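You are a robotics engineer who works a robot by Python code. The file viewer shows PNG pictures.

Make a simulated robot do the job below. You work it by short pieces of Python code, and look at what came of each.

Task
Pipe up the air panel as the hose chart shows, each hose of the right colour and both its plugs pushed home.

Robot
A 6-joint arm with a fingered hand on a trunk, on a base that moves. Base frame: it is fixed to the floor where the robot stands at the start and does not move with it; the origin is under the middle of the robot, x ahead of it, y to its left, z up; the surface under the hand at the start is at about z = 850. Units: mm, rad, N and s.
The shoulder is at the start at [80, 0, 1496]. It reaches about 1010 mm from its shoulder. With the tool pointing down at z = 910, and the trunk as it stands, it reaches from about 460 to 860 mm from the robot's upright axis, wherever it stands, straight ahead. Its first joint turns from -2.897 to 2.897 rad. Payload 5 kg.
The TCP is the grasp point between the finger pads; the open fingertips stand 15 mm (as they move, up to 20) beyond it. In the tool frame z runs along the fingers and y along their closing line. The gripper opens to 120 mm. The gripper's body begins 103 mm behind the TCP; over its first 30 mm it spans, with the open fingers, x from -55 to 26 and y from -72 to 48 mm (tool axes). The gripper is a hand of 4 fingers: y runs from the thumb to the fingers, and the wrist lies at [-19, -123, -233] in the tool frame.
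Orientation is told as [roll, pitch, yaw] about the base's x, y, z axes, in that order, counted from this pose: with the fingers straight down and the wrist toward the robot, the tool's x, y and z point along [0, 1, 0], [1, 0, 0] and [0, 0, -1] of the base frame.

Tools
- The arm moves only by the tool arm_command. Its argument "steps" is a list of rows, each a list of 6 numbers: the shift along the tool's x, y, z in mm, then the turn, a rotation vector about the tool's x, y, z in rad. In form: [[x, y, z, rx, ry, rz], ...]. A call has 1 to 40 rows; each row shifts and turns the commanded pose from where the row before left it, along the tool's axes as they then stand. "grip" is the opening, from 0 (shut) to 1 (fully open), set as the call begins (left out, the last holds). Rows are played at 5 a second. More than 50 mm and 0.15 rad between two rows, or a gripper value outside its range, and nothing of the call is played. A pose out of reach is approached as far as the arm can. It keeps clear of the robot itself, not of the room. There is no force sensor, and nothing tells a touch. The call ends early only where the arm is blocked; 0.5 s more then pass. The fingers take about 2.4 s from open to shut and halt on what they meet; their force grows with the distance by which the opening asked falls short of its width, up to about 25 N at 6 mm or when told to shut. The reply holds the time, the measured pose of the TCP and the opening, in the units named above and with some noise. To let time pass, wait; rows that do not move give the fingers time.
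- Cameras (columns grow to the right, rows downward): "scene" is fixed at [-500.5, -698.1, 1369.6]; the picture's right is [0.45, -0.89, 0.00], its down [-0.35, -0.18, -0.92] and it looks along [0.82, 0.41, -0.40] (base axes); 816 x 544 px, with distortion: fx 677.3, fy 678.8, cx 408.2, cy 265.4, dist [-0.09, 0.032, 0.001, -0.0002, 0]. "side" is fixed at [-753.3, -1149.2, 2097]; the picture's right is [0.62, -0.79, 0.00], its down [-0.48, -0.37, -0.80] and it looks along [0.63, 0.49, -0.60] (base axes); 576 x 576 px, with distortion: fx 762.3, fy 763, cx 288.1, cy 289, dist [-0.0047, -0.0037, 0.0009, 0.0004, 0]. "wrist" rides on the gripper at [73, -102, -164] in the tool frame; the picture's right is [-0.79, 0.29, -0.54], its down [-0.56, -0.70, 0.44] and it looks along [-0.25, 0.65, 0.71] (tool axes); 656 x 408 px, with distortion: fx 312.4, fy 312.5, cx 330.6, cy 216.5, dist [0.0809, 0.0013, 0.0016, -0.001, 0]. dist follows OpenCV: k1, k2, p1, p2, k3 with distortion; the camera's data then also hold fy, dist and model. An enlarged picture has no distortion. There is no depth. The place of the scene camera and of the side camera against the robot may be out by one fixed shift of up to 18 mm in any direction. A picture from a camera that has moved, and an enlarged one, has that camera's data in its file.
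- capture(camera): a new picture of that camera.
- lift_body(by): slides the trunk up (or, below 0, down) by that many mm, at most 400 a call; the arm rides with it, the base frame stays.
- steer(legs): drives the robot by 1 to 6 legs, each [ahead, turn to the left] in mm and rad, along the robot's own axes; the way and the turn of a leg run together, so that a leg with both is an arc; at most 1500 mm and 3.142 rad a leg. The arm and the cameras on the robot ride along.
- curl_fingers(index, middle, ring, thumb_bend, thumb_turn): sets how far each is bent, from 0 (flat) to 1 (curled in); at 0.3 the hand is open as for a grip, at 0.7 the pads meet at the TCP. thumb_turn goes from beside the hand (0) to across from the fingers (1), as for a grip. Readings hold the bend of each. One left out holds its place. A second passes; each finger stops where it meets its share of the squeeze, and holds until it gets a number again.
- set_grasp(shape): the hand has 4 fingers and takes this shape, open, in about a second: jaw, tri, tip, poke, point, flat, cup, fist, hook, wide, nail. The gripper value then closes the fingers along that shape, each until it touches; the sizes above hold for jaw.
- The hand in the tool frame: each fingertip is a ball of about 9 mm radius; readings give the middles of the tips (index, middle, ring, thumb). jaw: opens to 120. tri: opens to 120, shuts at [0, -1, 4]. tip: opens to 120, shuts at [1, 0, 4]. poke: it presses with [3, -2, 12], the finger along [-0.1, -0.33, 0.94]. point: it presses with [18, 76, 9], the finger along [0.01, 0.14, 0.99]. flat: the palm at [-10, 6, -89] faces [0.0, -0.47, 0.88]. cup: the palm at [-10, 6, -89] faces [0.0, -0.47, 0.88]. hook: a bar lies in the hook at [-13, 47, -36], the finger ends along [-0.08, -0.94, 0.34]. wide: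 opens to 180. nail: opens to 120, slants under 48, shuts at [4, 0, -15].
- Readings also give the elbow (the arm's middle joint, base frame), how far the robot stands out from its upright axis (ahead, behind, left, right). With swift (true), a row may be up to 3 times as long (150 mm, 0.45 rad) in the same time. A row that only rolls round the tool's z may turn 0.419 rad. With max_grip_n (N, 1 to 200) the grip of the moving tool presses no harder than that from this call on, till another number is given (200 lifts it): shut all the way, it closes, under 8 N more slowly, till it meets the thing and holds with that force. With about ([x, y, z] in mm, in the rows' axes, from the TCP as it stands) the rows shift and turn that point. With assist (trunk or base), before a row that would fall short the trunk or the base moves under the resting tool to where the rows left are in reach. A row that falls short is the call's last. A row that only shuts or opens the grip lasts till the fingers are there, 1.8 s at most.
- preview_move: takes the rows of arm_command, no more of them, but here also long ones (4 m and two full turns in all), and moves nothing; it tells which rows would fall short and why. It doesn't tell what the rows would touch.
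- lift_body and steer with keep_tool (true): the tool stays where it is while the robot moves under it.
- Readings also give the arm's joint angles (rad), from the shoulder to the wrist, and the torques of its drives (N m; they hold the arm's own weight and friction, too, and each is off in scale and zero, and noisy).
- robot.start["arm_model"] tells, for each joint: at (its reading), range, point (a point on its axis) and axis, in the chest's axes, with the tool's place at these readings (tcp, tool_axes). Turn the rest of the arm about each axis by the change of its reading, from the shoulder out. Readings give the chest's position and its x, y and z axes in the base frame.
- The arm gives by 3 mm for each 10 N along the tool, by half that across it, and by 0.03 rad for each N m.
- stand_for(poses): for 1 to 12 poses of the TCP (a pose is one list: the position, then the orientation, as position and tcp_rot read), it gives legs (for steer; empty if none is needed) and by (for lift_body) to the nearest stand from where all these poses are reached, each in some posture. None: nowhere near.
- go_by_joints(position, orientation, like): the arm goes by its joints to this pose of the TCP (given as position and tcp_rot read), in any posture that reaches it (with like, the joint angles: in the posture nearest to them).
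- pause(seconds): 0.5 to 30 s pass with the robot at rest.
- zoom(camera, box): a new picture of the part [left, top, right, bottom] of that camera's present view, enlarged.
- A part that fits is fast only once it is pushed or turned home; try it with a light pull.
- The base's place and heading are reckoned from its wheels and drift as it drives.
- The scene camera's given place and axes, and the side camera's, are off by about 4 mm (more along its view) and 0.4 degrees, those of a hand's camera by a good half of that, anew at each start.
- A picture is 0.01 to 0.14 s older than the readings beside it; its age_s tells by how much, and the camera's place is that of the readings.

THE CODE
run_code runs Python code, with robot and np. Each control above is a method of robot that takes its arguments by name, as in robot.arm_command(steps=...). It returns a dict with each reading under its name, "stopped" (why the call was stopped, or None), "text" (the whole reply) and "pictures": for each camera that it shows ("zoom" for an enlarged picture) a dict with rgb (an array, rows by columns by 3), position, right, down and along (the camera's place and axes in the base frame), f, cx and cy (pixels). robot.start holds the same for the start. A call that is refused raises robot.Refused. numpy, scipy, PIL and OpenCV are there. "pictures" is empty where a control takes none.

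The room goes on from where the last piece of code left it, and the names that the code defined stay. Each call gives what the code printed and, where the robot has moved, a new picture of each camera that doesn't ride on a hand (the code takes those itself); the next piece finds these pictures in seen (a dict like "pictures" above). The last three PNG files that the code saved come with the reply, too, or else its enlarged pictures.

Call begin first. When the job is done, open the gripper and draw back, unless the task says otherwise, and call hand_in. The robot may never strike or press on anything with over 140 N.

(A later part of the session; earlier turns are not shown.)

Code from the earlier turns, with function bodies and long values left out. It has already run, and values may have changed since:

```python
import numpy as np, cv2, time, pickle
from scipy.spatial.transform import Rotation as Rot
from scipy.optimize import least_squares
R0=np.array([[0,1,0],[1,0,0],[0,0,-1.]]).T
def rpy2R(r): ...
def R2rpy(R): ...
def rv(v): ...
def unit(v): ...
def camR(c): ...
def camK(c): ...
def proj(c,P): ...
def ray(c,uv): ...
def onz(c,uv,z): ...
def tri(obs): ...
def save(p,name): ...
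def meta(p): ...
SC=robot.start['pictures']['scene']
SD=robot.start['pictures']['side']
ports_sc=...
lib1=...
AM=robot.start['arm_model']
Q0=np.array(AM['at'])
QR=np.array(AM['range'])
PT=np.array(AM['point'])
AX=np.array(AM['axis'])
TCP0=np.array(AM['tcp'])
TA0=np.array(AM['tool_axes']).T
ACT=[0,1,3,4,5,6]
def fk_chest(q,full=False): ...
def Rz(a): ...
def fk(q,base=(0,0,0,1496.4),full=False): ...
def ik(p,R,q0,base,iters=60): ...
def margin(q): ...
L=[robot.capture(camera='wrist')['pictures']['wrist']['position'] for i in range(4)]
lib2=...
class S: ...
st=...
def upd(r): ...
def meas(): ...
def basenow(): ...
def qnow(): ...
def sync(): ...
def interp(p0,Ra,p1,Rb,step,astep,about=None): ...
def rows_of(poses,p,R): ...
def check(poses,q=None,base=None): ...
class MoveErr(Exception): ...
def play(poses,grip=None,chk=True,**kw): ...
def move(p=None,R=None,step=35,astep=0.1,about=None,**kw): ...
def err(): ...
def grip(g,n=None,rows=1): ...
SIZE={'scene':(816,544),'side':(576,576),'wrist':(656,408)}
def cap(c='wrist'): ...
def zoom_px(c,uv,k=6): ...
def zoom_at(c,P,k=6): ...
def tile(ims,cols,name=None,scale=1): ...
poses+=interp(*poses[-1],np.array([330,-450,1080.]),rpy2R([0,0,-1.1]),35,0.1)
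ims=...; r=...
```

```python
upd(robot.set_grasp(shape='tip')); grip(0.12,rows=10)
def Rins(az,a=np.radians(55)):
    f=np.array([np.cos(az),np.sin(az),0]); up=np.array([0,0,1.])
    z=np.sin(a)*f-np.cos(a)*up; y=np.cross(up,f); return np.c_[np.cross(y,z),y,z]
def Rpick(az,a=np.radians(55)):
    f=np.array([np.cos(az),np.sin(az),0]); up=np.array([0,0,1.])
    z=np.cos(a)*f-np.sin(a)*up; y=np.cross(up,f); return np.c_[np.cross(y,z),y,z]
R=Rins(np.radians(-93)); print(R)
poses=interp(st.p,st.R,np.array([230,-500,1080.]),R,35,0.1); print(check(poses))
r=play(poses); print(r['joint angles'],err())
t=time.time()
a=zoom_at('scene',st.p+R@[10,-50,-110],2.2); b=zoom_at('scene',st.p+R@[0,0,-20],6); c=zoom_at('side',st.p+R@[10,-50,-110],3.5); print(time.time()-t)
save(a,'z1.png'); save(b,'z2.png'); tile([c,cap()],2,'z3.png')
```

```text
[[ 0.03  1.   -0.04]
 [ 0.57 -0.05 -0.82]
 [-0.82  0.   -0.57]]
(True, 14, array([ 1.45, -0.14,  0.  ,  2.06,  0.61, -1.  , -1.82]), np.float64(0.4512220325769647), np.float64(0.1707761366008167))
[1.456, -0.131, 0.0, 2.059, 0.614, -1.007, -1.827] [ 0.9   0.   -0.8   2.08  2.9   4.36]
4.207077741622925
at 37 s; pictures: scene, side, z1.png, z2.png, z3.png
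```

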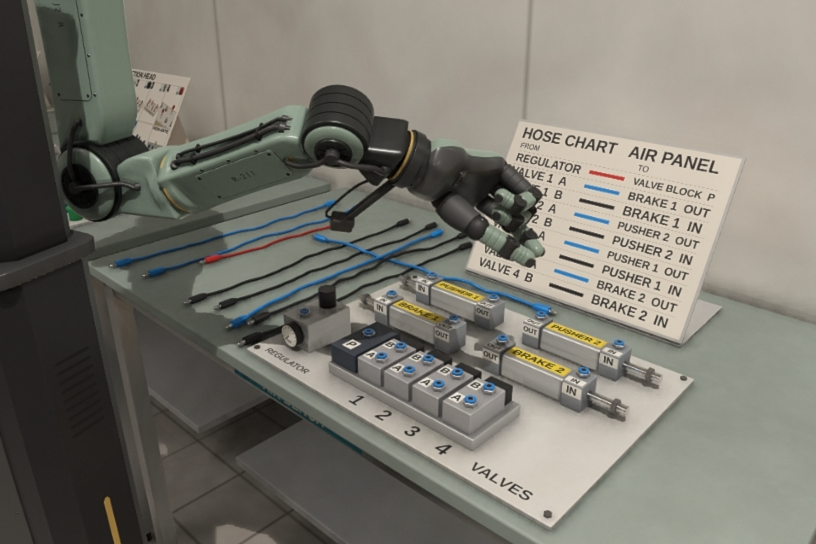

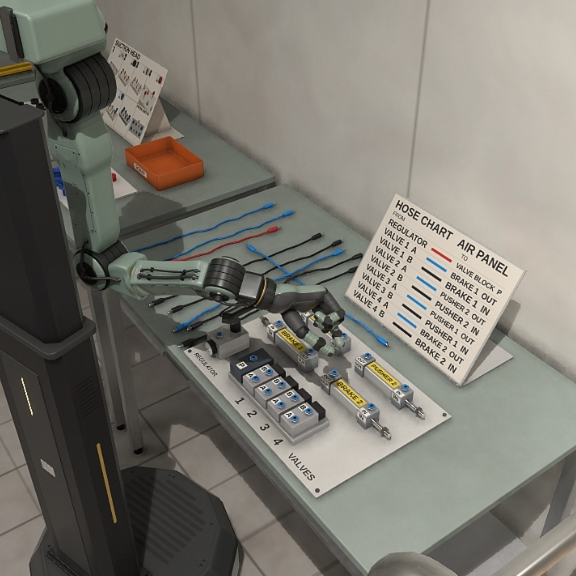

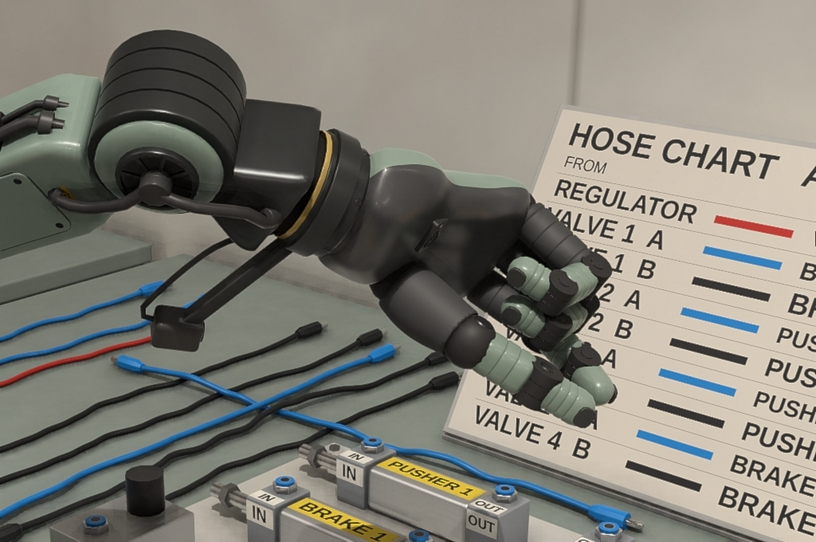

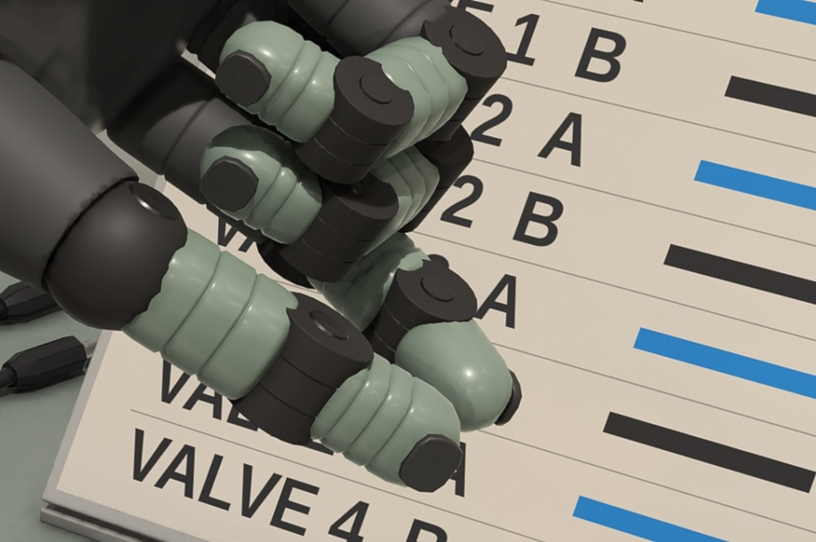

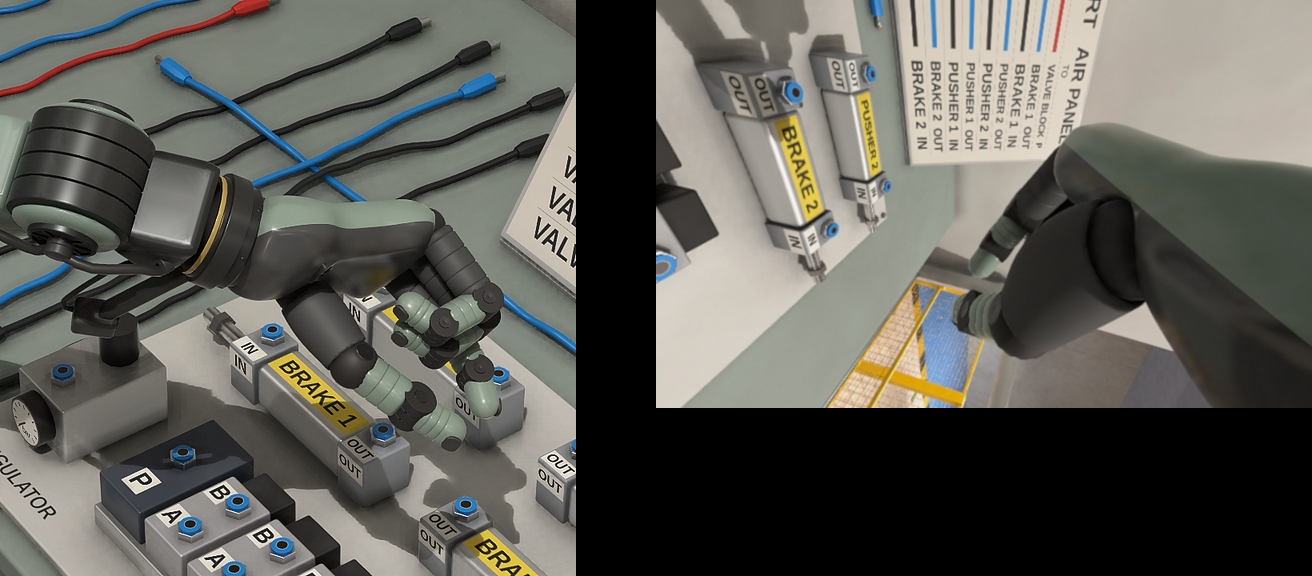

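```python
lib3 = r'''
from scipy import ndimage as ndi
def port_detect(z,uv=None,maxd=1e9):
    im=np.asarray(z['rgb']).astype(np.float32)
    b=(im[...,2]-im[...,0])/(im[...,2]+im[...,0]+25)
    b=cv2.GaussianBlur(b,(0,0),0.8)
    m=b>0.22
    holes=ndi.binary_fill_holes(m)&~m
    lab,n=ndi.label(holes); out=[]
    for i in range(1,n+1):
        h=lab==i; a=h.sum()
        if a<25: continue
        ys,xs=np.nonzero(h)
        if np.median(im[h].max(1))>110: continue
        cnt=max(cv2.findContours(h.astype(np.uint8),cv2.RETR_EXTERNAL,cv2.CHAIN_APPROX_NONE)[0],key=len)
        if len(cnt)<8: continue
        e=cv2.fitEllipse(cnt)
        if abs(np.pi*(e[1][0]+1)*(e[1][1]+1)/4/a-1)>0.15: continue
        out.append((np.array([xs.mean(),ys.mean()]),e[1]))
    if uv is None: return out
    out=[o for o in out if np.linalg.norm(o[0]-uv)<maxd]
    return min(out,key=lambda o:np.linalg.norm(o[0]-uv)) if out else None
def crop(z,uv,w,h=None):
    h=w if h is None else h
    return cv2.getRectSubPix(np.ascontiguousarray(z['rgb'] if isinstance(z,dict) else z),(w,h),(float(uv[0]),float(uv[1])))
'''
open('lib3.py','w').write(lib3); exec(lib3)
poses=interp(st.p,st.R,np.array([500,-100,1120.]),rpy2R([0,-0.3,-0.3]),35,0.1); print(check(poses)); play(poses)
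PN=list(ports_sc); OBS=[]; ims=[]
for k in PN:
    z=zoom_px('scene',ports_sc[k]); uv=proj(z,onz(SC,ports_sc[k],900)); d=port_detect(z,uv,40)
    if d is None: print(k,'none'); ims.append(crop(z,uv,100)); continue
    OBS.append(('scene',k,meta(z),d[0])); ims.append(crop(z,d[0],100)); print(k,d[0]-uv,np.array(d[1])*np.linalg.norm(onz(SC,ports_sc[k],900)-SC['position'])/z['f'])
sdz={'REG':(88,209),'P':(163,260),'1A':(168,304),'1B':(197,290),'2A':(196,333),'2B':(225,318),'3A':(225,363),'3B':(254,348),'4A':(254,394),'4B':(284,378),'B1IN':(219,183),'B1OUT':(289,246),'P1IN':(291,150),'P1OUT':(361,210),'B2OUT':(341,293),'B2IN':(423,367),'P2OUT':(414,255),'P2IN':(500,324)}
zz=dict(SD); zz.pop('dist'); zz.pop('fy'); zz.update(f=1688.7,cx=239.4,cy=108.7)
for k in PN:
    P=onz(zz,sdz[k],900); z=zoom_at('side',P); uv=proj(z,P); d=port_detect(z,uv,30)
    if d is None: print(k,'none'); ims.append(crop(z,uv,100)); continue
    OBS.append(('side',k,meta(z),d[0])); ims.append(crop(z,d[0],100))
tile(ims,9,'z1.png')
```

```text
(True, 14, array([ 0.26, -0.24,  0.  ,  2.4 , -0.04, -1.21,  0.04]), np.float64(0.13610619829171489), np.float64(0.13753376572333154))
REG [  2.09 -12.2 ] [3.47 8.33]
P [-2.7 -7.6] [3.74 8.22]
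1A [3.1  3.01] [4.04 8.27]
1B [-2.14  7.57] [4.01 8.2 ]
2A [ 0.33 -5.42] [4.31 8.18]
2B [-5.27  1.01] [4.11 8.32]
3A [-2.77 -2.06] [4.46 8.28]
3B [ 2.73 -0.25] [4.33 8.31]
4A [ 2.11 -4.41] [4.67 8.42]
4B [-0.1   3.65] [4.54 8.42]
B1IN [-1.57 -7.83] [3.23 7.99]
B1OUT [-1.67 -6.91] [3.58 8.04]
P1IN [-4.15 -9.72] [2.98 7.92]
P1OUT [-3.35 -2.08] [3.32 8.22]
B2OUT [  3.96 -13.43] [3.8 8.1]
B2IN [ 3.61 -7.99] [4.28 8.62]
P2OUT [ 0.65 -5.88] [3.61 8.29]
P2IN [ 1.39 -8.46] [3.93 8.82]
at 40 s; pictures: scene, side, z1.png
```

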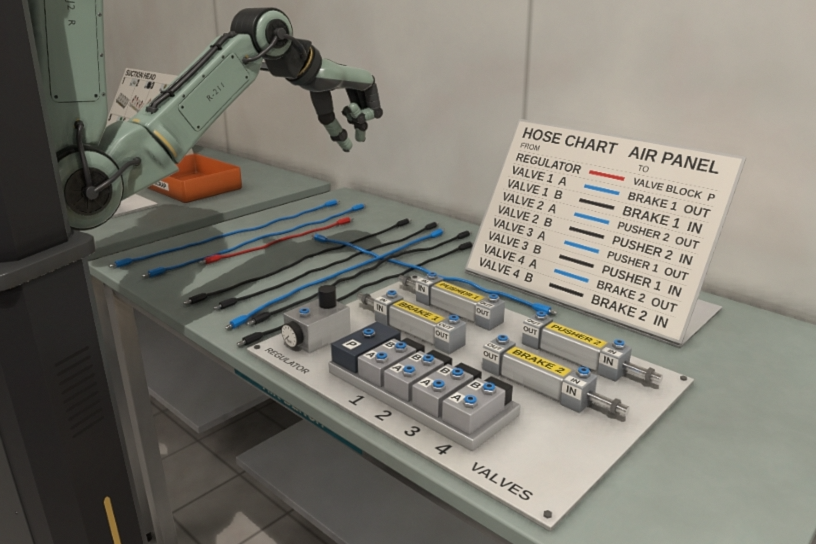

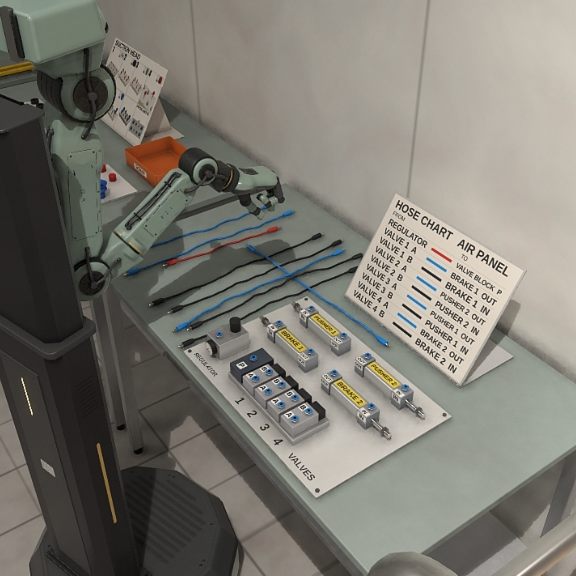

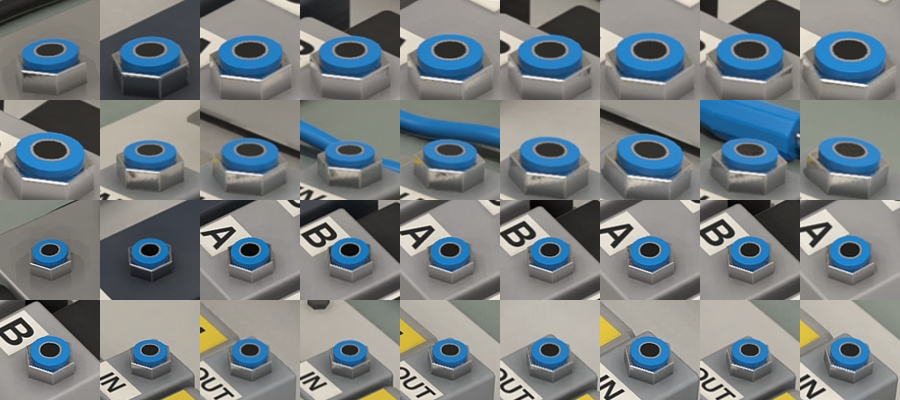

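```python
lib4 = r'''
W0=robot.start['pictures'].get('wrist')
CAMT=np.array([73,-102,-164.]); 
def hand_pts(p,R):
    # coarse spheres of the hand in tip shape: centre (tool), radius
    return p+HS[:,:3]@R.T
HS=np.array([[1,17,4,9],[0,-17,4,9],[2,28,-15,11],[0,-28,-17,11],[3,40,-42,12],[0,-45,-55,14],[0,-38,-85,18],[5,35,-95,20],[-11,5,-28,11],[-13,38,-24,11],[-35,0,-37,11],[-37,33,-33,11],[-40,30,-90,18],
 [-15,-10,-115,35],[-19,-50,-135,40],[-19,-85,-180,42],[-19,-123,-233,55],[74,-106,-169,20],[45,-95,-170,8]],float)
def chart_clear(P,rad):
    # chart face: bottom edge (625,-260,850)-(517,-672,850), leaning back to z 1115
    n=unit([0.966,-0.258,0]); t=np.array([0.258,0.966,0]); o=np.array([605,-262,850.])
    d=P-o; u=d@n; v=d@t; h=d[:,2]
    face=(np.clip(h,0,275)*0.53-u)*0.883
    return np.maximum.reduce([face,v-10,-450-v,h-280])-rad
def clearance(p,R,q=None,base=None):
    P=hand_pts(p,R); rad=HS[:,3]
    if q is not None:
        _,_,pts,_=fk(q,base,True)
        P=np.r_[P,[pts[2],(pts[2]+pts[4])/2]]; rad=np.r_[rad,75,55]
    return (P[:,2]-rad).min(), chart_clear(P,rad).min()
def path_info(poses,q=None,base=None):
    q=qnow() if q is None else q; base=basenow() if base is None else base; m=9;jump=0;zl=9e9;cc=9e9;eb=9e9;s6=9
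    for i,(p,R) in enumerate(poses):
        q2,ok=ik(p,R,q,base)
        if not ok: return dict(ok=False,i=i,n=len(poses),q=q2)
        jump=max(jump,np.abs(q2-q).max()); q=q2; m=min(m,margin(q)); a,b=clearance(p,R,q,base); zl=min(zl,a); cc=min(cc,b); eb=min(eb,q[1]); s6=min(s6,abs(q[5]))
    return dict(ok=True,q=q,margin=round(m,2),jump=round(jump,2),zlow=round(zl),chart=round(cc),q2min=round(eb,2),sing=round(s6,2))
def lookpose(T,R,d,px=(170,200)):
    v=unit([(px[0]-330.6)/312.4,(px[1]-216.5)/312.4,1])@WRT
    return np.asarray(T,float)-R@v*d-R@CAMT,R
'''
w=cap(); p,R=meas(); WRT=camR(w)@R; print(WRT, R.T@(w['position']-p))
lib4+='\nWRT=np.array(%s)\n'%repr(WRT.tolist())
open('lib4.py','w').write(lib4); exec(lib4)
VIEWS=[lookpose([400,-300,900],rpy2R([0,0,-0.6]),330),
 lookpose([330,-330,900],rpy2R([0,0,-1.5]),330),
 lookpose([200,-400,900],rpy2R([0,0,-1.5]),320),
 lookpose([300,-500,900],rpy2R([0,0,-0.5]),330),
 lookpose([330,-500,900],rpy2R([0,0,-2.2]),330),
 lookpose([280,-450,900],Rins(np.radians(-120),np.radians(35)),330,(130,200)),
 lookpose([300,-400,900],Rins(np.radians(-70),np.radians(35)),330,(130,200)),
 lookpose([230,-270,900],rpy2R([0,0.3,-1.5]),330)]
pp=(st.p,st.R); q=qnow()
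for v in VIEWS:
    i=path_info(interp(*pp,*v,35,0.1),q); print(v[0],i)
    if i['ok']: pp=v;q=i['q']
```

```text
[[-0.79  0.29 -0.54]
 [-0.56 -0.7   0.44]
 [-0.25  0.65  0.72]] [  72.3  -101.09 -163.04]
[ 281.32 -373.53 1020.26] {'ok': True, 'q': array([ 1.3 , -0.08,  0.  ,  2.08,  0.4 , -1.49, -0.63]), 'margin': np.float64(0.16), 'jump': np.float64(0.11), 'zlow': 1007, 'chart': 230, 'q2min': np.float64(-0.29), 'sing': np.float64(1.22)}
[ 198.62 -282.74 1020.26] {'ok': True, 'q': array([ 1.07, -0.46,  0.  ,  2.38, -0.26, -1.33,  0.42]), 'margin': np.float64(0.18), 'jump': np.float64(0.14), 'zlow': 1007, 'chart': 313, 'q2min': np.float64(-0.46), 'sing': np.float64(1.3)}
[  70.62 -357.41 1011.65] {'ok': True, 'q': array([ 1.73, -0.32,  0.  ,  2.26,  0.14, -1.31, -0.22]), 'margin': np.float64(0.19), 'jump': np.float64(0.16), 'zlow': 999, 'chart': 423, 'q2min': np.float64(-0.46), 'sing': np.float64(1.28)}
[ 189.25 -585.01 1020.26] {'ok': True, 'q': array([ 1.59,  0.43,  0.  ,  1.4 ,  0.56, -1.51, -1.03]), 'margin': np.float64(0.35), 'jump': np.float64(0.13), 'zlow': 1000, 'chart': 331, 'q2min': np.float64(-0.25), 'sing': np.float64(1.35)}
[ 259.96 -379.22 1020.26] {'ok': True, 'q': array([ 0.85, -0.02,  0.  ,  2.01, -0.64, -1.78,  1.14]), 'margin': np.float64(0.22), 'jump': np.float64(0.14), 'zlow': 1007, 'chart': 282, 'q2min': np.float64(-0.04), 'sing': np.float64(1.34)}
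[ 220.48 -477.93 1089.37] {'ok': True, 'q': array([ 1.29, -0.05,  0.  ,  2.17,  0.09, -1.27, -0.96]), 'margin': np.float64(0.27), 'jump': np.float64(0.14), 'zlow': 1011, 'chart': 284, 'q2min': np.float64(-0.1), 'sing': np.float64(1.22)}
[ 283.13 -463.55 1089.37] {'ok': True, 'q': array([ 1.45,  0.11,  0.  ,  1.98,  0.76, -1.63, -1.78]), 'margin': np.float64(0.38), 'jump': np.float64(0.11), 'zlow': 1072, 'chart': 316, 'q2min': np.float64(-0.05), 'sing': np.float64(1.28)}
[ 101.32 -260.71 1031.57] {'ok': True, 'q': array([ 1.58, -0.35,  0.  ,  2.42,  0.03, -1.73, -0.07]), 'margin': np.float64(0.14), 'jump': np.float64(0.09), 'zlow': 1014, 'chart': 323, 'q2min': np.float64(-0.35), 'sing': np.float64(1.51)}
at 40 s; pictures: none, as the robot has not moved
```

```python
PORT={k:onz(o[2],o[3],900) for k in PN for o in OBS if o[0]=='scene' and o[1]==k}
def mark(c,pts,scale=2):
    im=cv2.resize(np.asarray(c['rgb']),None,fx=scale,fy=scale,interpolation=cv2.INTER_CUBIC)
    for k,P in pts.items():
        if (P-c['position'])@c['along']<20: continue
        uv=(proj(c,P)+0.5)*scale-0.5
        if np.abs(uv).max()>5000: continue
        cv2.drawMarker(im,tuple(np.round(uv).astype(int).tolist()),(255,0,255),cv2.MARKER_CROSS,9,1); cv2.putText(im,str(k),(int(uv[0])+5,int(uv[1])-5),0,0.4,(255,0,255),1)
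    return im
move(*VIEWS[0]); print(err()); w=cap(); save(mark(w,PORT),'z1.png')
z=zoom_px('wrist',proj(w,PORT['B1IN']),3); save(mark(z,PORT,1),'z2.png'); print(meta(z),meta(w))
```

```text
[ 0.68  0.43 -1.56  5.49 -6.15  5.01]
{'position': array([ 237.7, -256.1, 1182.9]), 'right': array([-0.21, -0.82,  0.54]), 'down': array([-0.89, -0.07, -0.45]), 'along': array([ 0.4 , -0.57, -0.71]), 'f': 960.5, 'cx': 966.8, 'cy': 162.3, 'age_s': 0.023, 'cam': 'wrist', 'r': {'stopped': None, 'text': "time: 42.5\nposition: [282.0, -373.1, 1018.7]\ntcp_rot: [0.008, -0.002, -0.595]\ngripper_width: 12.2\nshape: tip\nbend: [0.64, 0.93, 0.95, 0.66, 1.0]\nfingertips: [[1.4, 15.7, 4.8], [-11.0, -3.7, -55.0], [-33.6, -7.9, -64.7], [-0.1, -17.3, 4.5]]\njoint angles: [1.304, -0.077, 0.0, 2.072, 0.408, -1.485, -0.634]\njoint torques: [-0.34, 6.52, -0.49, 12.59, 0.74, 0.91, 0.16]\nelbow: [83.1, -5.8, 1146.6]\njoints allow a turn about the tool's z of: [1.92, -1.047]\ntrunk travel left (down, up): [-835.0, 5.0]\nrobot x, y, heading: [-2.7, -2.3, 0.002]\nstands out: [334.0, 296.0, 338.0, 443.0]\nchest position: [0.6, 0.5, 1555.5]\nchest axes: [[1.0, 0.0, -0.0001], [0.0, 1.0, -0.0001], [0.0001, 0.0001, 1.0]]", 'time': 42.5, 'position': [282.0, -373.1, 1018.7], 'tcp_rot': [0.008, -0.002, -0.595], 'gripper_width': 12.2, 'shape': 'tip', 'bend': [0.64, 0.93, 0.95, 0.66, 1.0], 'fingertips': [[1.4, 15.7, 4.8], [-11.0, -3.7, -55.0], [-33.6, -7.9, -64.7], [-0.1, -17.3, 4.5]], 'joint angles': [1.304, -0.077, 0.0, 2.072, 0.408, -1.485, -0.634], 'joint torques': [-0.34, 6.52, -0.49, 12.59, 0.74, 0.91, 0.16], 'elbow': [83.1, -5.8, 1146.6], "joints allow a turn about the tool's z of": [1.92, -1.047], 'trunk travel left (down, up)': [-835.0, 5.0], 'robot x, y, heading': [-2.7, -2.3, 0.002], 'stands out': [334.0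, 296.0, 338.0, 443.0], 'chest position': [0.6, 0.5, 1555.5], 'chest axes': [[1.0, 0.0, -0.0001], [0.0, 1.0, -0.0001], [0.0001, 0.0001, 1.0]], 'pictures': {}}} {'position': array([ 237.7, -256.1, 1182.9]), 'right': array([-0.21, -0.82,  0.54]), 'down': array([-0.89, -0.07, -0.45]), 'along': array([ 0.4 , -0.57, -0.71]), 'f': 312.4, 'cx': 330.6, 'cy': 216.5, 'fy': 312.5, 'dist': array([ 0.08,  0.  ,  0.  , -0.  ,  0.  ]), 'model': 'radial', 'age_s': 0.023}
at 42 s; pictures: scene, side, z1.png, z2.png
```

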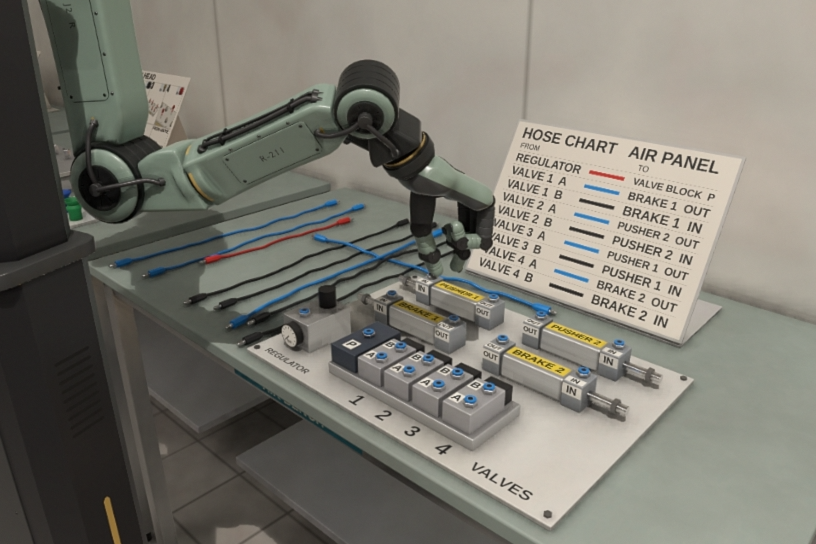

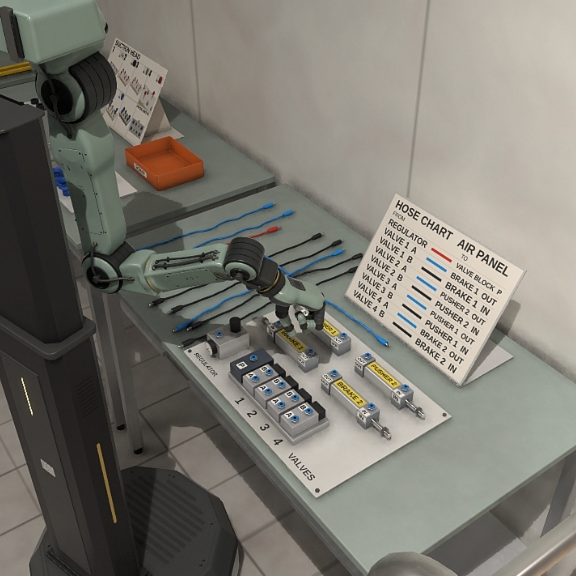

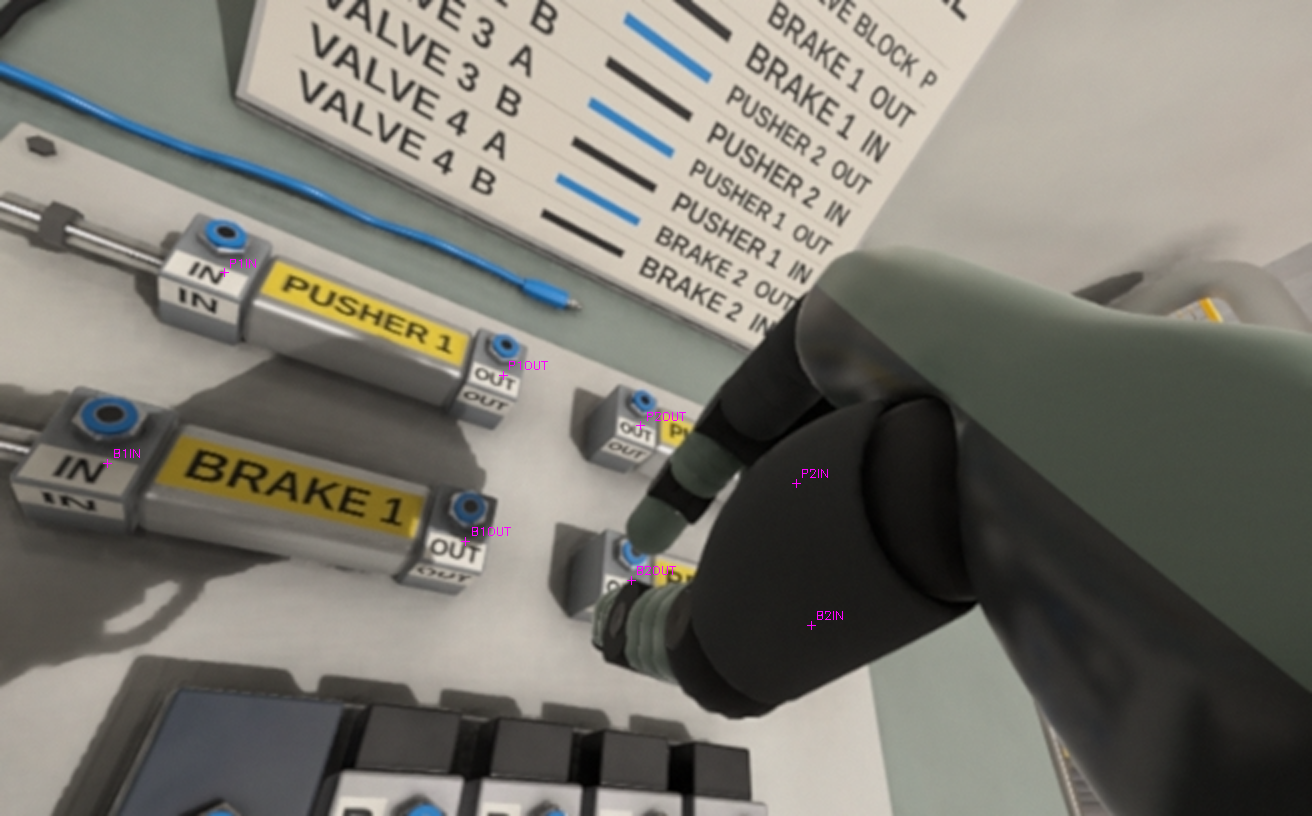

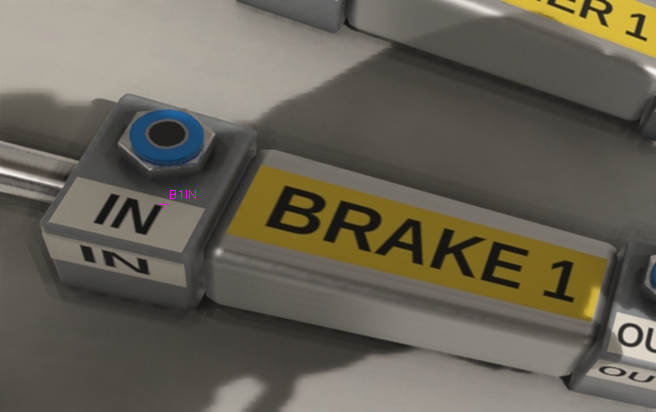

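```python
def meta(p): return {k:v for k,v in p.items() if k not in('rgb','r')}
sh=onz(z,(166,133),900)-PORT['B1IN']; print(sh)
PORT={k:v+sh for k,v in PORT.items()}
HANDMASK=np.array([[290,300],[300,280],[310,250],[400,130],[420,115],[656,150],[656,408],[520,408],[480,310],[370,365],[300,340]],np.float32)
def freepx(uv,m=14):
    return m<uv[0]<656-m and m<uv[1]<408-m and cv2.pointPolygonTest(HANDMASK,(float(uv[0]),float(uv[1])),True)<-6
VR={}
def collect(vi):
    w=cap(); VR[vi]=dict(r=st.r,p=st.p.copy(),R=st.R.copy(),w=w); got=[]
    for k in PN:
        if (PORT[k]-w['position'])@w['along']<50: continue
        uv=proj(w,PORT[k])
        if not freepx(uv): continue
        z=zoom_px('wrist',uv,5); u=proj(z,PORT[k]); dist=np.linalg.norm(PORT[k]-w['position'])
        d=port_detect(z,u,14*z['f']/dist)
        if d is not None: OBS.append((vi,k,meta(z),d[0])); got.append((k,np.round((d[0]-u)*dist/z['f'],1).tolist()))
    print(vi,err(),got)
t=time.time()
for vi in range(4):
    move(*VIEWS[vi]); collect(vi)
print(time.time()-t)
```

```text
[19.83  1.44  0.  ]
0 [ 0.68  0.13 -1.56  1.35 -3.34  3.  ] [('B1IN', [0.6, 0.2]), ('B1OUT', [5.9, 3.0]), ('P1IN', [2.9, -2.7]), ('P1OUT', [6.4, 0.5]), ('P2OUT', [8.5, 2.0])]
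1 [-0.52 -0.06  0.34 -3.92 -1.28  2.  ] [('B1OUT', [7.2, -5.8]), ('P1OUT', [7.3, -8.1]), ('B2OUT', [8.4, -5.0]), ('B2IN', [9.9, -4.1]), ('P2OUT', [9.1, -6.6]), ('P2IN', [10.6, -5.0])]
2 [ 1.48 -1.09 -1.05  3.21 -2.77  6.  ] [('B2OUT', [7.4, -7.9]), ('B2IN', [9.5, -6.1])]
3 [-0.15 -1.49 -1.86  6.31  1.11 -0.01] [('P1OUT', [1.8, -1.9]), ('B2OUT', [2.4, 3.5]), ('B2IN', [6.7, 5.9]), ('P2OUT', [5.2, 1.2]), ('P2IN', [7.8, 3.8])]
37.712242126464844
at 50 s; pictures: scene, side, 139_zoom.png, 140_zoom.png, 141_zoom.png
```

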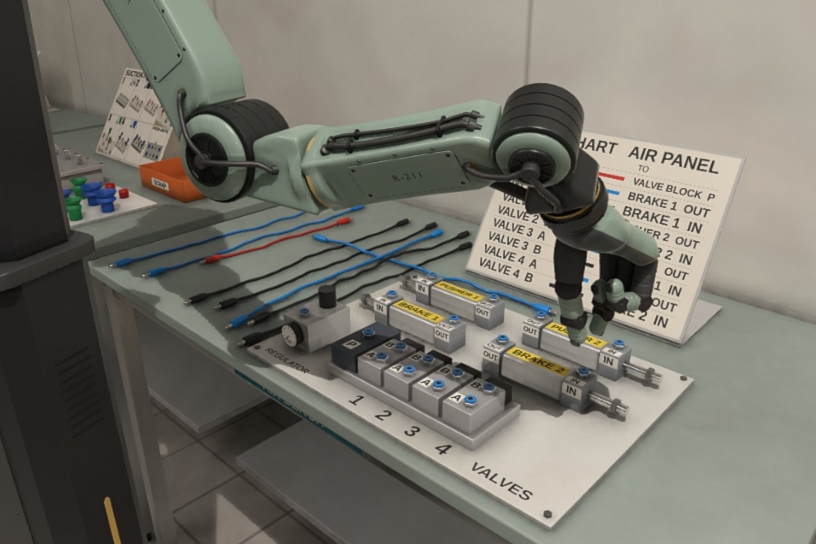

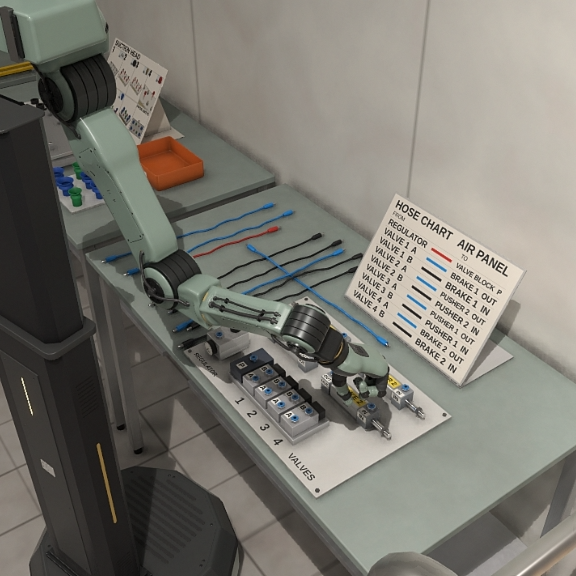

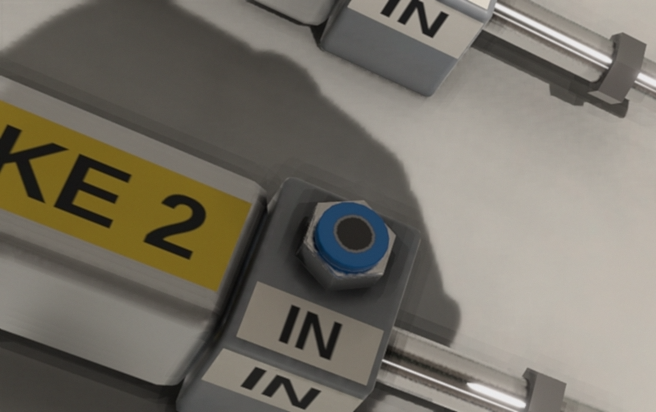

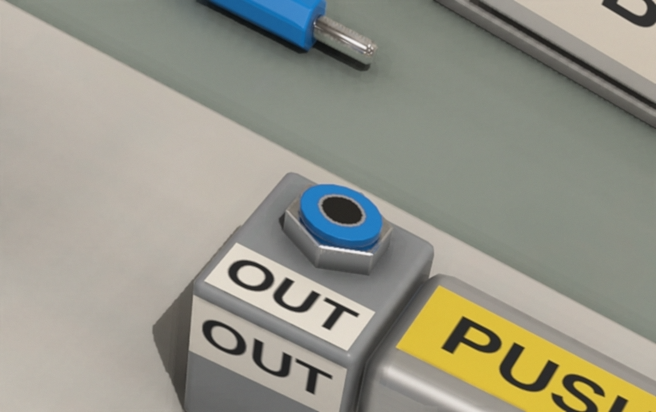

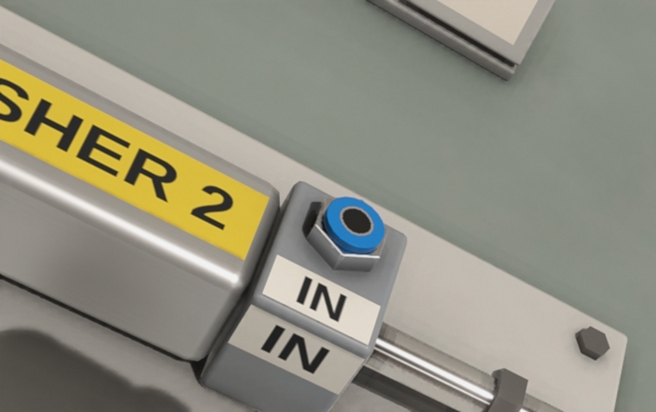

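```python
for vi in range(4,8):
    move(*VIEWS[vi]); collect(vi)
tile([VR[i]['w'] for i in range(8)],3,'z1.png',0.8)
```

```text
4 [ 1.24 -0.18 -1.16 -6.61  1.12 -2.99] [('B1OUT', [2.8, -11.1]), ('B2OUT', [4.0, -11.5]), ('B2IN', [5.6, -12.1])]
5 [ 0.62 -0.27 -0.27  2.98 -0.57  0.6 ] [('B2OUT', [5.9, 9.9]), ('B2IN', [6.1, 10.7]), ('P2OUT', [7.0, 9.3]), ('P2IN', [6.6, 10.2])]
6 [ 1.87  0.35 -0.87  7.23 -2.68  2.95] [('B1OUT', [-4.0, 8.3]), ('P1IN', [-0.2, 5.0]), ('P1OUT', [-0.8, 8.4]), ('B2OUT', [-4.3, 12.0]), ('P2OUT', [-1.2, 11.2])]
7 [ 1.38  0.01 -0.07  3.06 -0.74  2.7 ] [('B1OUT', [8.2, -8.9]), ('B2OUT', [10.8, -7.8])]
at 65 s; pictures: scene, side, z1.png
```

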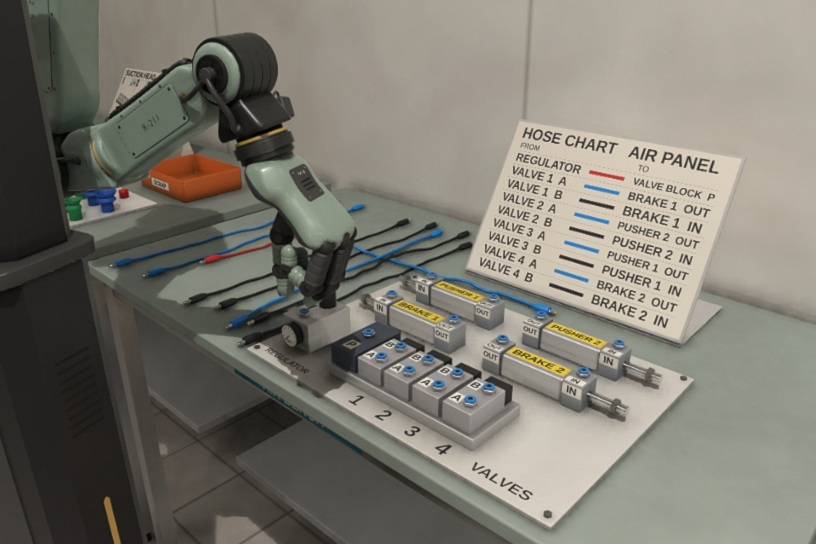

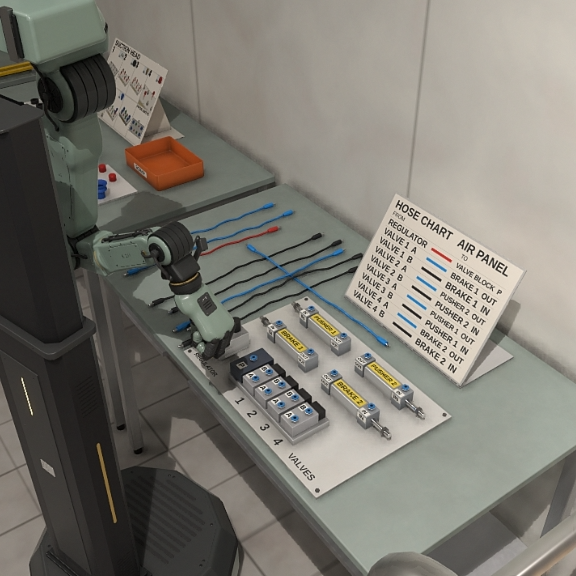

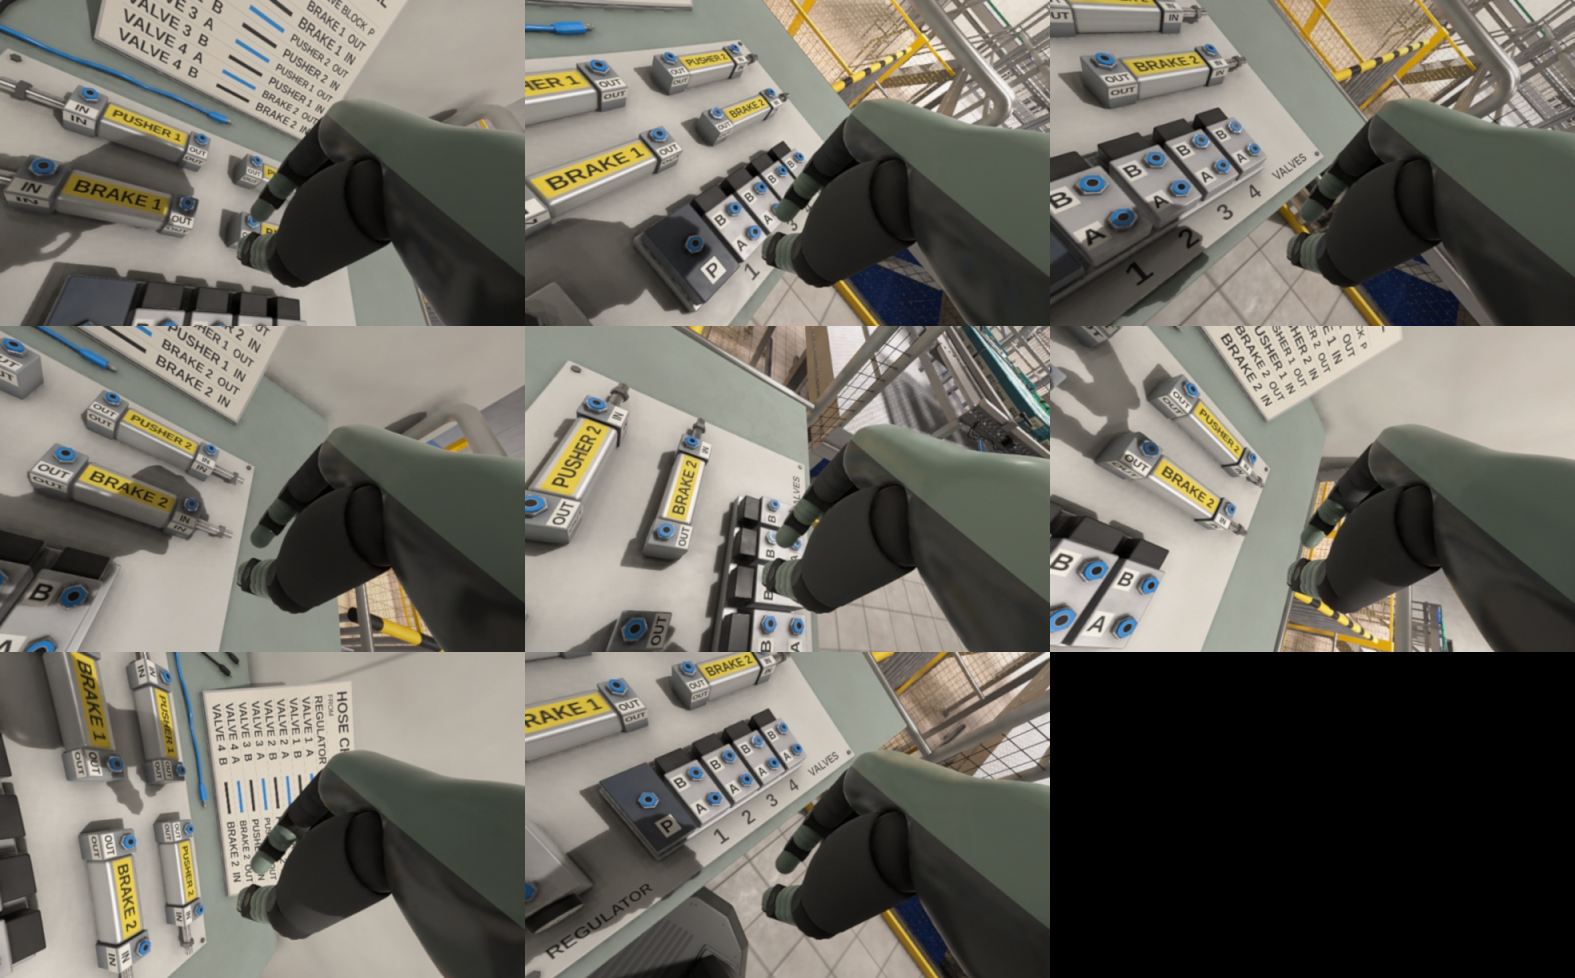

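```python
lib5 = r'''
def cam_mod(c,dw,dt,incam=False):
    M=camR(c); o=dict(c)
    if incam: dw=M.T@dw; dt=M.T@dt
    M2=M@rv(dw).T; o['right'],o['down'],o['along']=M2; o['position']=np.asarray(c['position'])+dt
    return o
def cam_about(c,P,dw,dt):
    o=cam_mod(c,dw,np.zeros(3)); o['position']=P+rv(dw)@(np.asarray(c['position'])-P)+dt; return o
'''
open('lib5.py','w').write(lib5); exec(lib5)
def BA(verbose=True):
    views=sorted(VR); nv=len(views)
    def unpack(x): return x[:54].reshape(18,3),x[54:60],x[60:66],x[66:72],x[72:].reshape(nv,6)
    def res(x,det=False):
        P,a,b,h,V=unpack(x); out=[]; D=[]
        for src,k,c,uv in OBS:
            if src=='scene': cc=cam_mod(c,a[:3]/1000,a[3:])
            elif src=='side': cc=cam_mod(c,b[:3]/1000,b[3:])
            else:
                v=V[views.index(src)]; cc=cam_about(cam_mod(c,h[:3]/1000,h[3:],True),np.array(VR[src]['r']['position']),v[:3]/1000,v[3:])
            e=proj(cc,P[PN.index(k)])-uv; out+=list(e/0.6); D.append((src,k,e))
        out+=list(a/[10,10,10,15,15,15])+list(b/[10,10,10,15,15,15])+list(h/[5,5,5,2.5,2.5,2.5])+list((V/[2,2,2,.5,.5,.5]).ravel())
        return D if det else np.array(out)
    x0=np.r_[np.array([PORT[k] for k in PN]).ravel(),np.zeros(18+6*nv)]
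    s=least_squares(res,x0,loss='soft_l1',f_scale=2,x_scale=1.0,max_nfev=40)
    P,a,b,h,V=unpack(s.x); C=np.sqrt(np.diag(np.linalg.inv(s.jac.T@s.jac)))
    if verbose:
        for i,k in enumerate(PN): print(k,P[i],C[3*i:3*i+3])
        print('scene',a,C[54:60]);print('side',b,C[60:66]);print('wrist',h,C[66:72]);print(V)
        D=res(s.x,True)
        for src in ['scene','side']+views: print(src,np.sqrt(np.mean([d[2]**2 for d in D if d[0]==src])).round(2),end='; ')
    return {k:P[i] for i,k in enumerate(PN)},a,b,h,V
t=time.time(); PORT,CA,CB,CH,VV=BA(); print(time.time()-t)
```

```text
REG [ 251.1  -155.16  914.77] [1.4  1.18 1.51]
P [ 237.9  -273.96  914.89] [1.19 0.86 1.35]
1A [ 188.26 -321.95  915.09] [1.25 0.88 1.41]
1B [ 223.62 -332.38  915.22] [1.12 0.76 1.31]
2A [ 174.19 -369.8   915.15] [1.23 0.81 1.4 ]
2B [ 209.51 -380.31  915.21] [1.1  0.7  1.29]
3A [ 160.01 -417.67  915.19] [1.22 0.76 1.4 ]
3B [ 195.31 -428.17  915.24] [1.09 0.66 1.29]
4A [ 145.63 -465.69  915.48] [1.21 0.73 1.4 ]
4B [ 181.13 -476.05  915.43] [1.08 0.64 1.29]
B1IN [ 381.68 -235.01  906.79] [0.66 0.52 1.14]
B1OUT [ 344.77 -359.61  907.16] [0.4  0.35 1.  ]
P1IN [ 477.34 -263.3   906.96] [0.86 0.55 1.18]
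P1OUT [ 440.47 -387.8   907.14] [0.56 0.43 1.06]
B2OUT [ 319.3  -445.75  907.24] [0.38 0.37 0.99]
B2IN [ 282.52 -570.26  907.37] [0.47 0.54 1.06]
P2OUT [ 415.08 -473.98  907.27] [0.53 0.46 1.05]
P2IN [ 378.25 -598.44  907.49] [0.59 0.65 1.12]
scene [ 1.49 -2.24 -4.89  7.51 -4.38  6.72] [2.06 2.39 2.19 2.26 2.09 2.51]
side [ 0.53 -1.36 -1.73  4.67  3.06  7.6 ] [2.5  2.81 2.22 4.41 4.23 5.35]
wrist [1.62 1.56 0.24 2.89 0.76 4.05] [1.66 1.66 1.68 0.77 0.52 0.84]
[[ 0.3   0.98 -1.4  -0.42 -0.28 -0.18]
 [-1.08 -0.69  0.38 -0.13  0.1   0.22]
 [-0.88  1.06 -1.37 -0.42 -0.42 -0.07]
 [ 0.37 -0.04 -0.07  0.17  0.06 -0.04]
 [ 0.1   0.03 -0.39  0.11 -0.22 -0.3 ]
 [ 0.84  0.02 -0.63  0.06  0.09 -0.18]
 [-0.2  -0.59  1.13  0.1   0.19  0.56]
 [ 0.96 -1.07  2.68  0.49  0.48  0.03]]
scene 0.09; side 0.12; 0 0.06; 1 0.08; 2 0.11; 3 0.08; 4 0.12; 5 0.05; 6 0.14; 7 0.07; 29.089299201965332
at 65 s; pictures: none, as the robot has not moved
```

```python
V2=[lookpose([230,-230,915],rpy2R([0.2,0.2,-1.3]),330,(130,230)),
 lookpose([220,-380,915],Rins(np.radians(-95),np.radians(45)),250,(130,230)),
 lookpose([330,-400,915],Rins(np.radians(-60),np.radians(55)),250,(100,230)),
 lookpose([330,-420,915],Rpick(np.radians(-170),np.radians(55)),300,(170,130)),
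 lookpose([300,-250,915],Rpick(np.radians(-130),np.radians(70)),330,(150,200))]
pp=(st.p,st.R); q=qnow()
for v in V2:
    i=path_info(interp(*pp,*v,35,0.1),q); print(v[0],i)
    if i['ok']: pp=v;q=i['q']
```

```text
[  74.39 -275.73 1022.64] {'ok': True, 'q': array([ 1.95, -0.31,  0.  ,  2.32,  0.41, -1.72, -0.45]), 'margin': np.float64(0.16), 'jump': np.float64(0.13), 'zlow': 1007, 'chart': 501, 'q2min': np.float64(-0.35), 'sing': np.float64(1.7)}
[ 226.67 -422.34 1046.16] {'ok': True, 'q': array([ 1.43, -0.27,  0.  ,  2.16,  0.54, -1.08, -1.67]), 'margin': np.float64(0.23), 'jump': np.float64(0.1), 'zlow': 1009, 'chart': 347, 'q2min': np.float64(-0.34), 'sing': np.float64(1.08)}
[ 359.94 -411.93 1062.38] {'ok': True, 'q': array([ 1.31, -0.11,  0.  ,  1.99,  0.92, -1.25, -2.19]), 'margin': np.float64(0.42), 'jump': np.float64(0.08), 'zlow': 1036, 'chart': 252, 'q2min': np.float64(-0.26), 'sing': np.float64(1.09)}
[ 226.92 -358.36 1053.63] {'ok': True, 'q': array([ 0.73, -0.09,  0.  ,  2.1 , -0.83, -1.67,  0.22]), 'margin': np.float64(0.33), 'jump': np.float64(0.21), 'zlow': 1041, 'chart': 257, 'q2min': np.float64(-0.33), 'sing': np.float64(0.8)}
[ 206.04 -288.99 1078.33] {'ok': True, 'q': array([ 1.16, -0.44,  0.  ,  2.52,  0.02, -1.36, -0.57]), 'margin': np.float64(0.05), 'jump': np.float64(0.15), 'zlow': 1044, 'chart': 342, 'q2min': np.float64(-0.44), 'sing': np.float64(1.36)}
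at 65 s; pictures: none, as the robot has not moved
```

```python
for j in range(4):
    move(*V2[j]); collect(8+j)
PORT,CA,CB,CH,VV=BA()
save(np.zeros((8,8,3)),'z1.png')
```

```text
8 [ 0.31  0.53 -1.24  3.25 -4.17  6.  ] [('P', [-6.5, 0.6]), ('1A', [-5.1, 0.8]), ('1B', [-5.5, 0.5]), ('2A', [-4.4, 0.8]), ('2B', [-4.8, 0.5]), ('3A', [-4.0, 0.8]), ('3B', [-4.4, 0.5]), ('4A', [-4.1, 0.9]), ('4B', [-4.2, 0.7]), ('B1OUT', [-6.5, -0.3]), ('B2OUT', [-5.1, -0.0]), ('B2IN', [-4.3, 0.4])]
9 [ 1.63 -0.76 -1.06  4.38 -0.38  1.27] [('1B', [-8.1, -1.1]), ('2A', [-8.8, 1.0]), ('2B', [-7.0, 0.2]), ('3A', [-7.8, 2.0]), ('3B', [-6.4, 1.0]), ('4A', [-7.4, 2.4]), ('4B', [-6.1, 1.7]), ('B1OUT', [-5.2, -1.5]), ('P1OUT', [-4.3, -1.5]), ('B2OUT', [-4.5, -0.1]), ('B2IN', [-4.3, 1.2]), ('P2OUT', [-3.9, -0.4]), ('P2IN', [-3.8, 0.7])]
10 [ 1.16  0.23  0.32  1.81 -1.26  4.4 ] [('B1OUT', [-7.6, -0.7]), ('P1IN', [-5.2, -1.7]), ('P1OUT', [-5.4, -0.0]), ('B2OUT', [-8.8, 1.5]), ('P2OUT', [-6.0, 1.3])]
11 [ 2.18  0.36  0.27  0.67 -3.81  1.26] [('2A', [-5.5, 1.3]), ('2B', [-5.7, 0.5]), ('3A', [-4.7, 0.8]), ('3B', [-4.9, 0.1]), ('4A', [-4.6, 0.4]), ('4B', [-4.6, -0.1]), ('B1OUT', [-9.0, -2.4]), ('B2OUT', [-6.0, -2.1]), ('B2IN', [-4.5, -1.8]), ('P2IN', [-5.3, -3.4])]
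REG [ 251.32 -155.04  914.95] [0.99 0.84 0.96]
P [ 238.05 -273.9   915.07] [0.42 0.34 0.66]
1A [ 188.48 -321.77  915.15] [0.4  0.34 0.65]
1B [ 223.89 -332.21  915.23] [0.36 0.3  0.63]
2A [ 174.31 -369.67  915.25] [0.38 0.33 0.63]
2B [ 209.78 -380.16  915.22] [0.35 0.3  0.61]
3A [ 160.17 -417.54  915.22] [0.39 0.35 0.63]
3B [ 195.62 -428.04  915.19] [0.36 0.33 0.62]
4A [ 146.03 -465.46  915.26] [0.41 0.4  0.65]
4B [ 181.5  -475.9   915.26] [0.38 0.38 0.64]
B1IN [ 381.96 -235.05  906.88] [0.54 0.4  0.73]
B1OUT [ 345.05 -359.66  907.15] [0.32 0.27 0.6 ]
P1IN [ 477.74 -263.37  906.95] [0.68 0.43 0.75]
P1OUT [ 440.83 -387.92  907.08] [0.45 0.33 0.64]
B2OUT [ 319.56 -445.84  907.2 ] [0.31 0.29 0.6 ]
B2IN [ 282.79 -570.38  907.26] [0.39 0.46 0.66]
P2OUT [ 415.4  -474.12  907.2 ] [0.42 0.37 0.64]
P2IN [ 378.59 -598.66  907.33] [0.47 0.53 0.68]
scene [ 1.57 -1.79 -5.81  6.94 -3.96  7.5 ] [1.45 1.54 1.5  1.64 1.48 1.73]
side [ 0.32 -0.42 -2.33  4.46  3.11 10.06] [1.69 1.86 1.56 2.93 3.07 3.71]
wrist [2.02 1.25 0.17 2.91 0.57 4.08] [1.3  1.12 1.31 0.55 0.35 0.59]
[[ 0.28  0.91 -1.99 -0.46 -0.34 -0.21]
 [-0.61 -0.78  0.1  -0.11  0.22  0.19]
 [-0.41  1.19 -1.53 -0.43 -0.35 -0.12]
 [ 0.13  0.15 -0.83  0.09 -0.03 -0.09]
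 [ 0.55 -0.3  -0.67  0.32 -0.03 -0.37]
 [ 0.66 -0.18 -1.1   0.01 -0.04 -0.18]
 [-0.51 -0.93  0.3   0.12 -0.05  0.67]
 [ 1.31 -1.05  2.54  0.47  0.59  0.02]
 [-2.07 -1.42  1.8   0.22 -0.47  0.74]
 [-0.17  0.23 -0.03  0.02  0.35 -0.16]
 [ 0.15  0.72  0.87  0.14  0.27  0.08]
 [-0.06  0.02  0.14 -0.44 -0.08 -0.4 ]]
scene 0.11; side 0.13; 0 0.07; 1 0.08; 2 0.08; 3 0.05; 4 0.11; 5 0.08; 6 0.13; 7 0.11; 8 0.07; 9 0.06; 10 0.07; 11 0.08;
at 76 s; pictures: scene, side, z1.png
```

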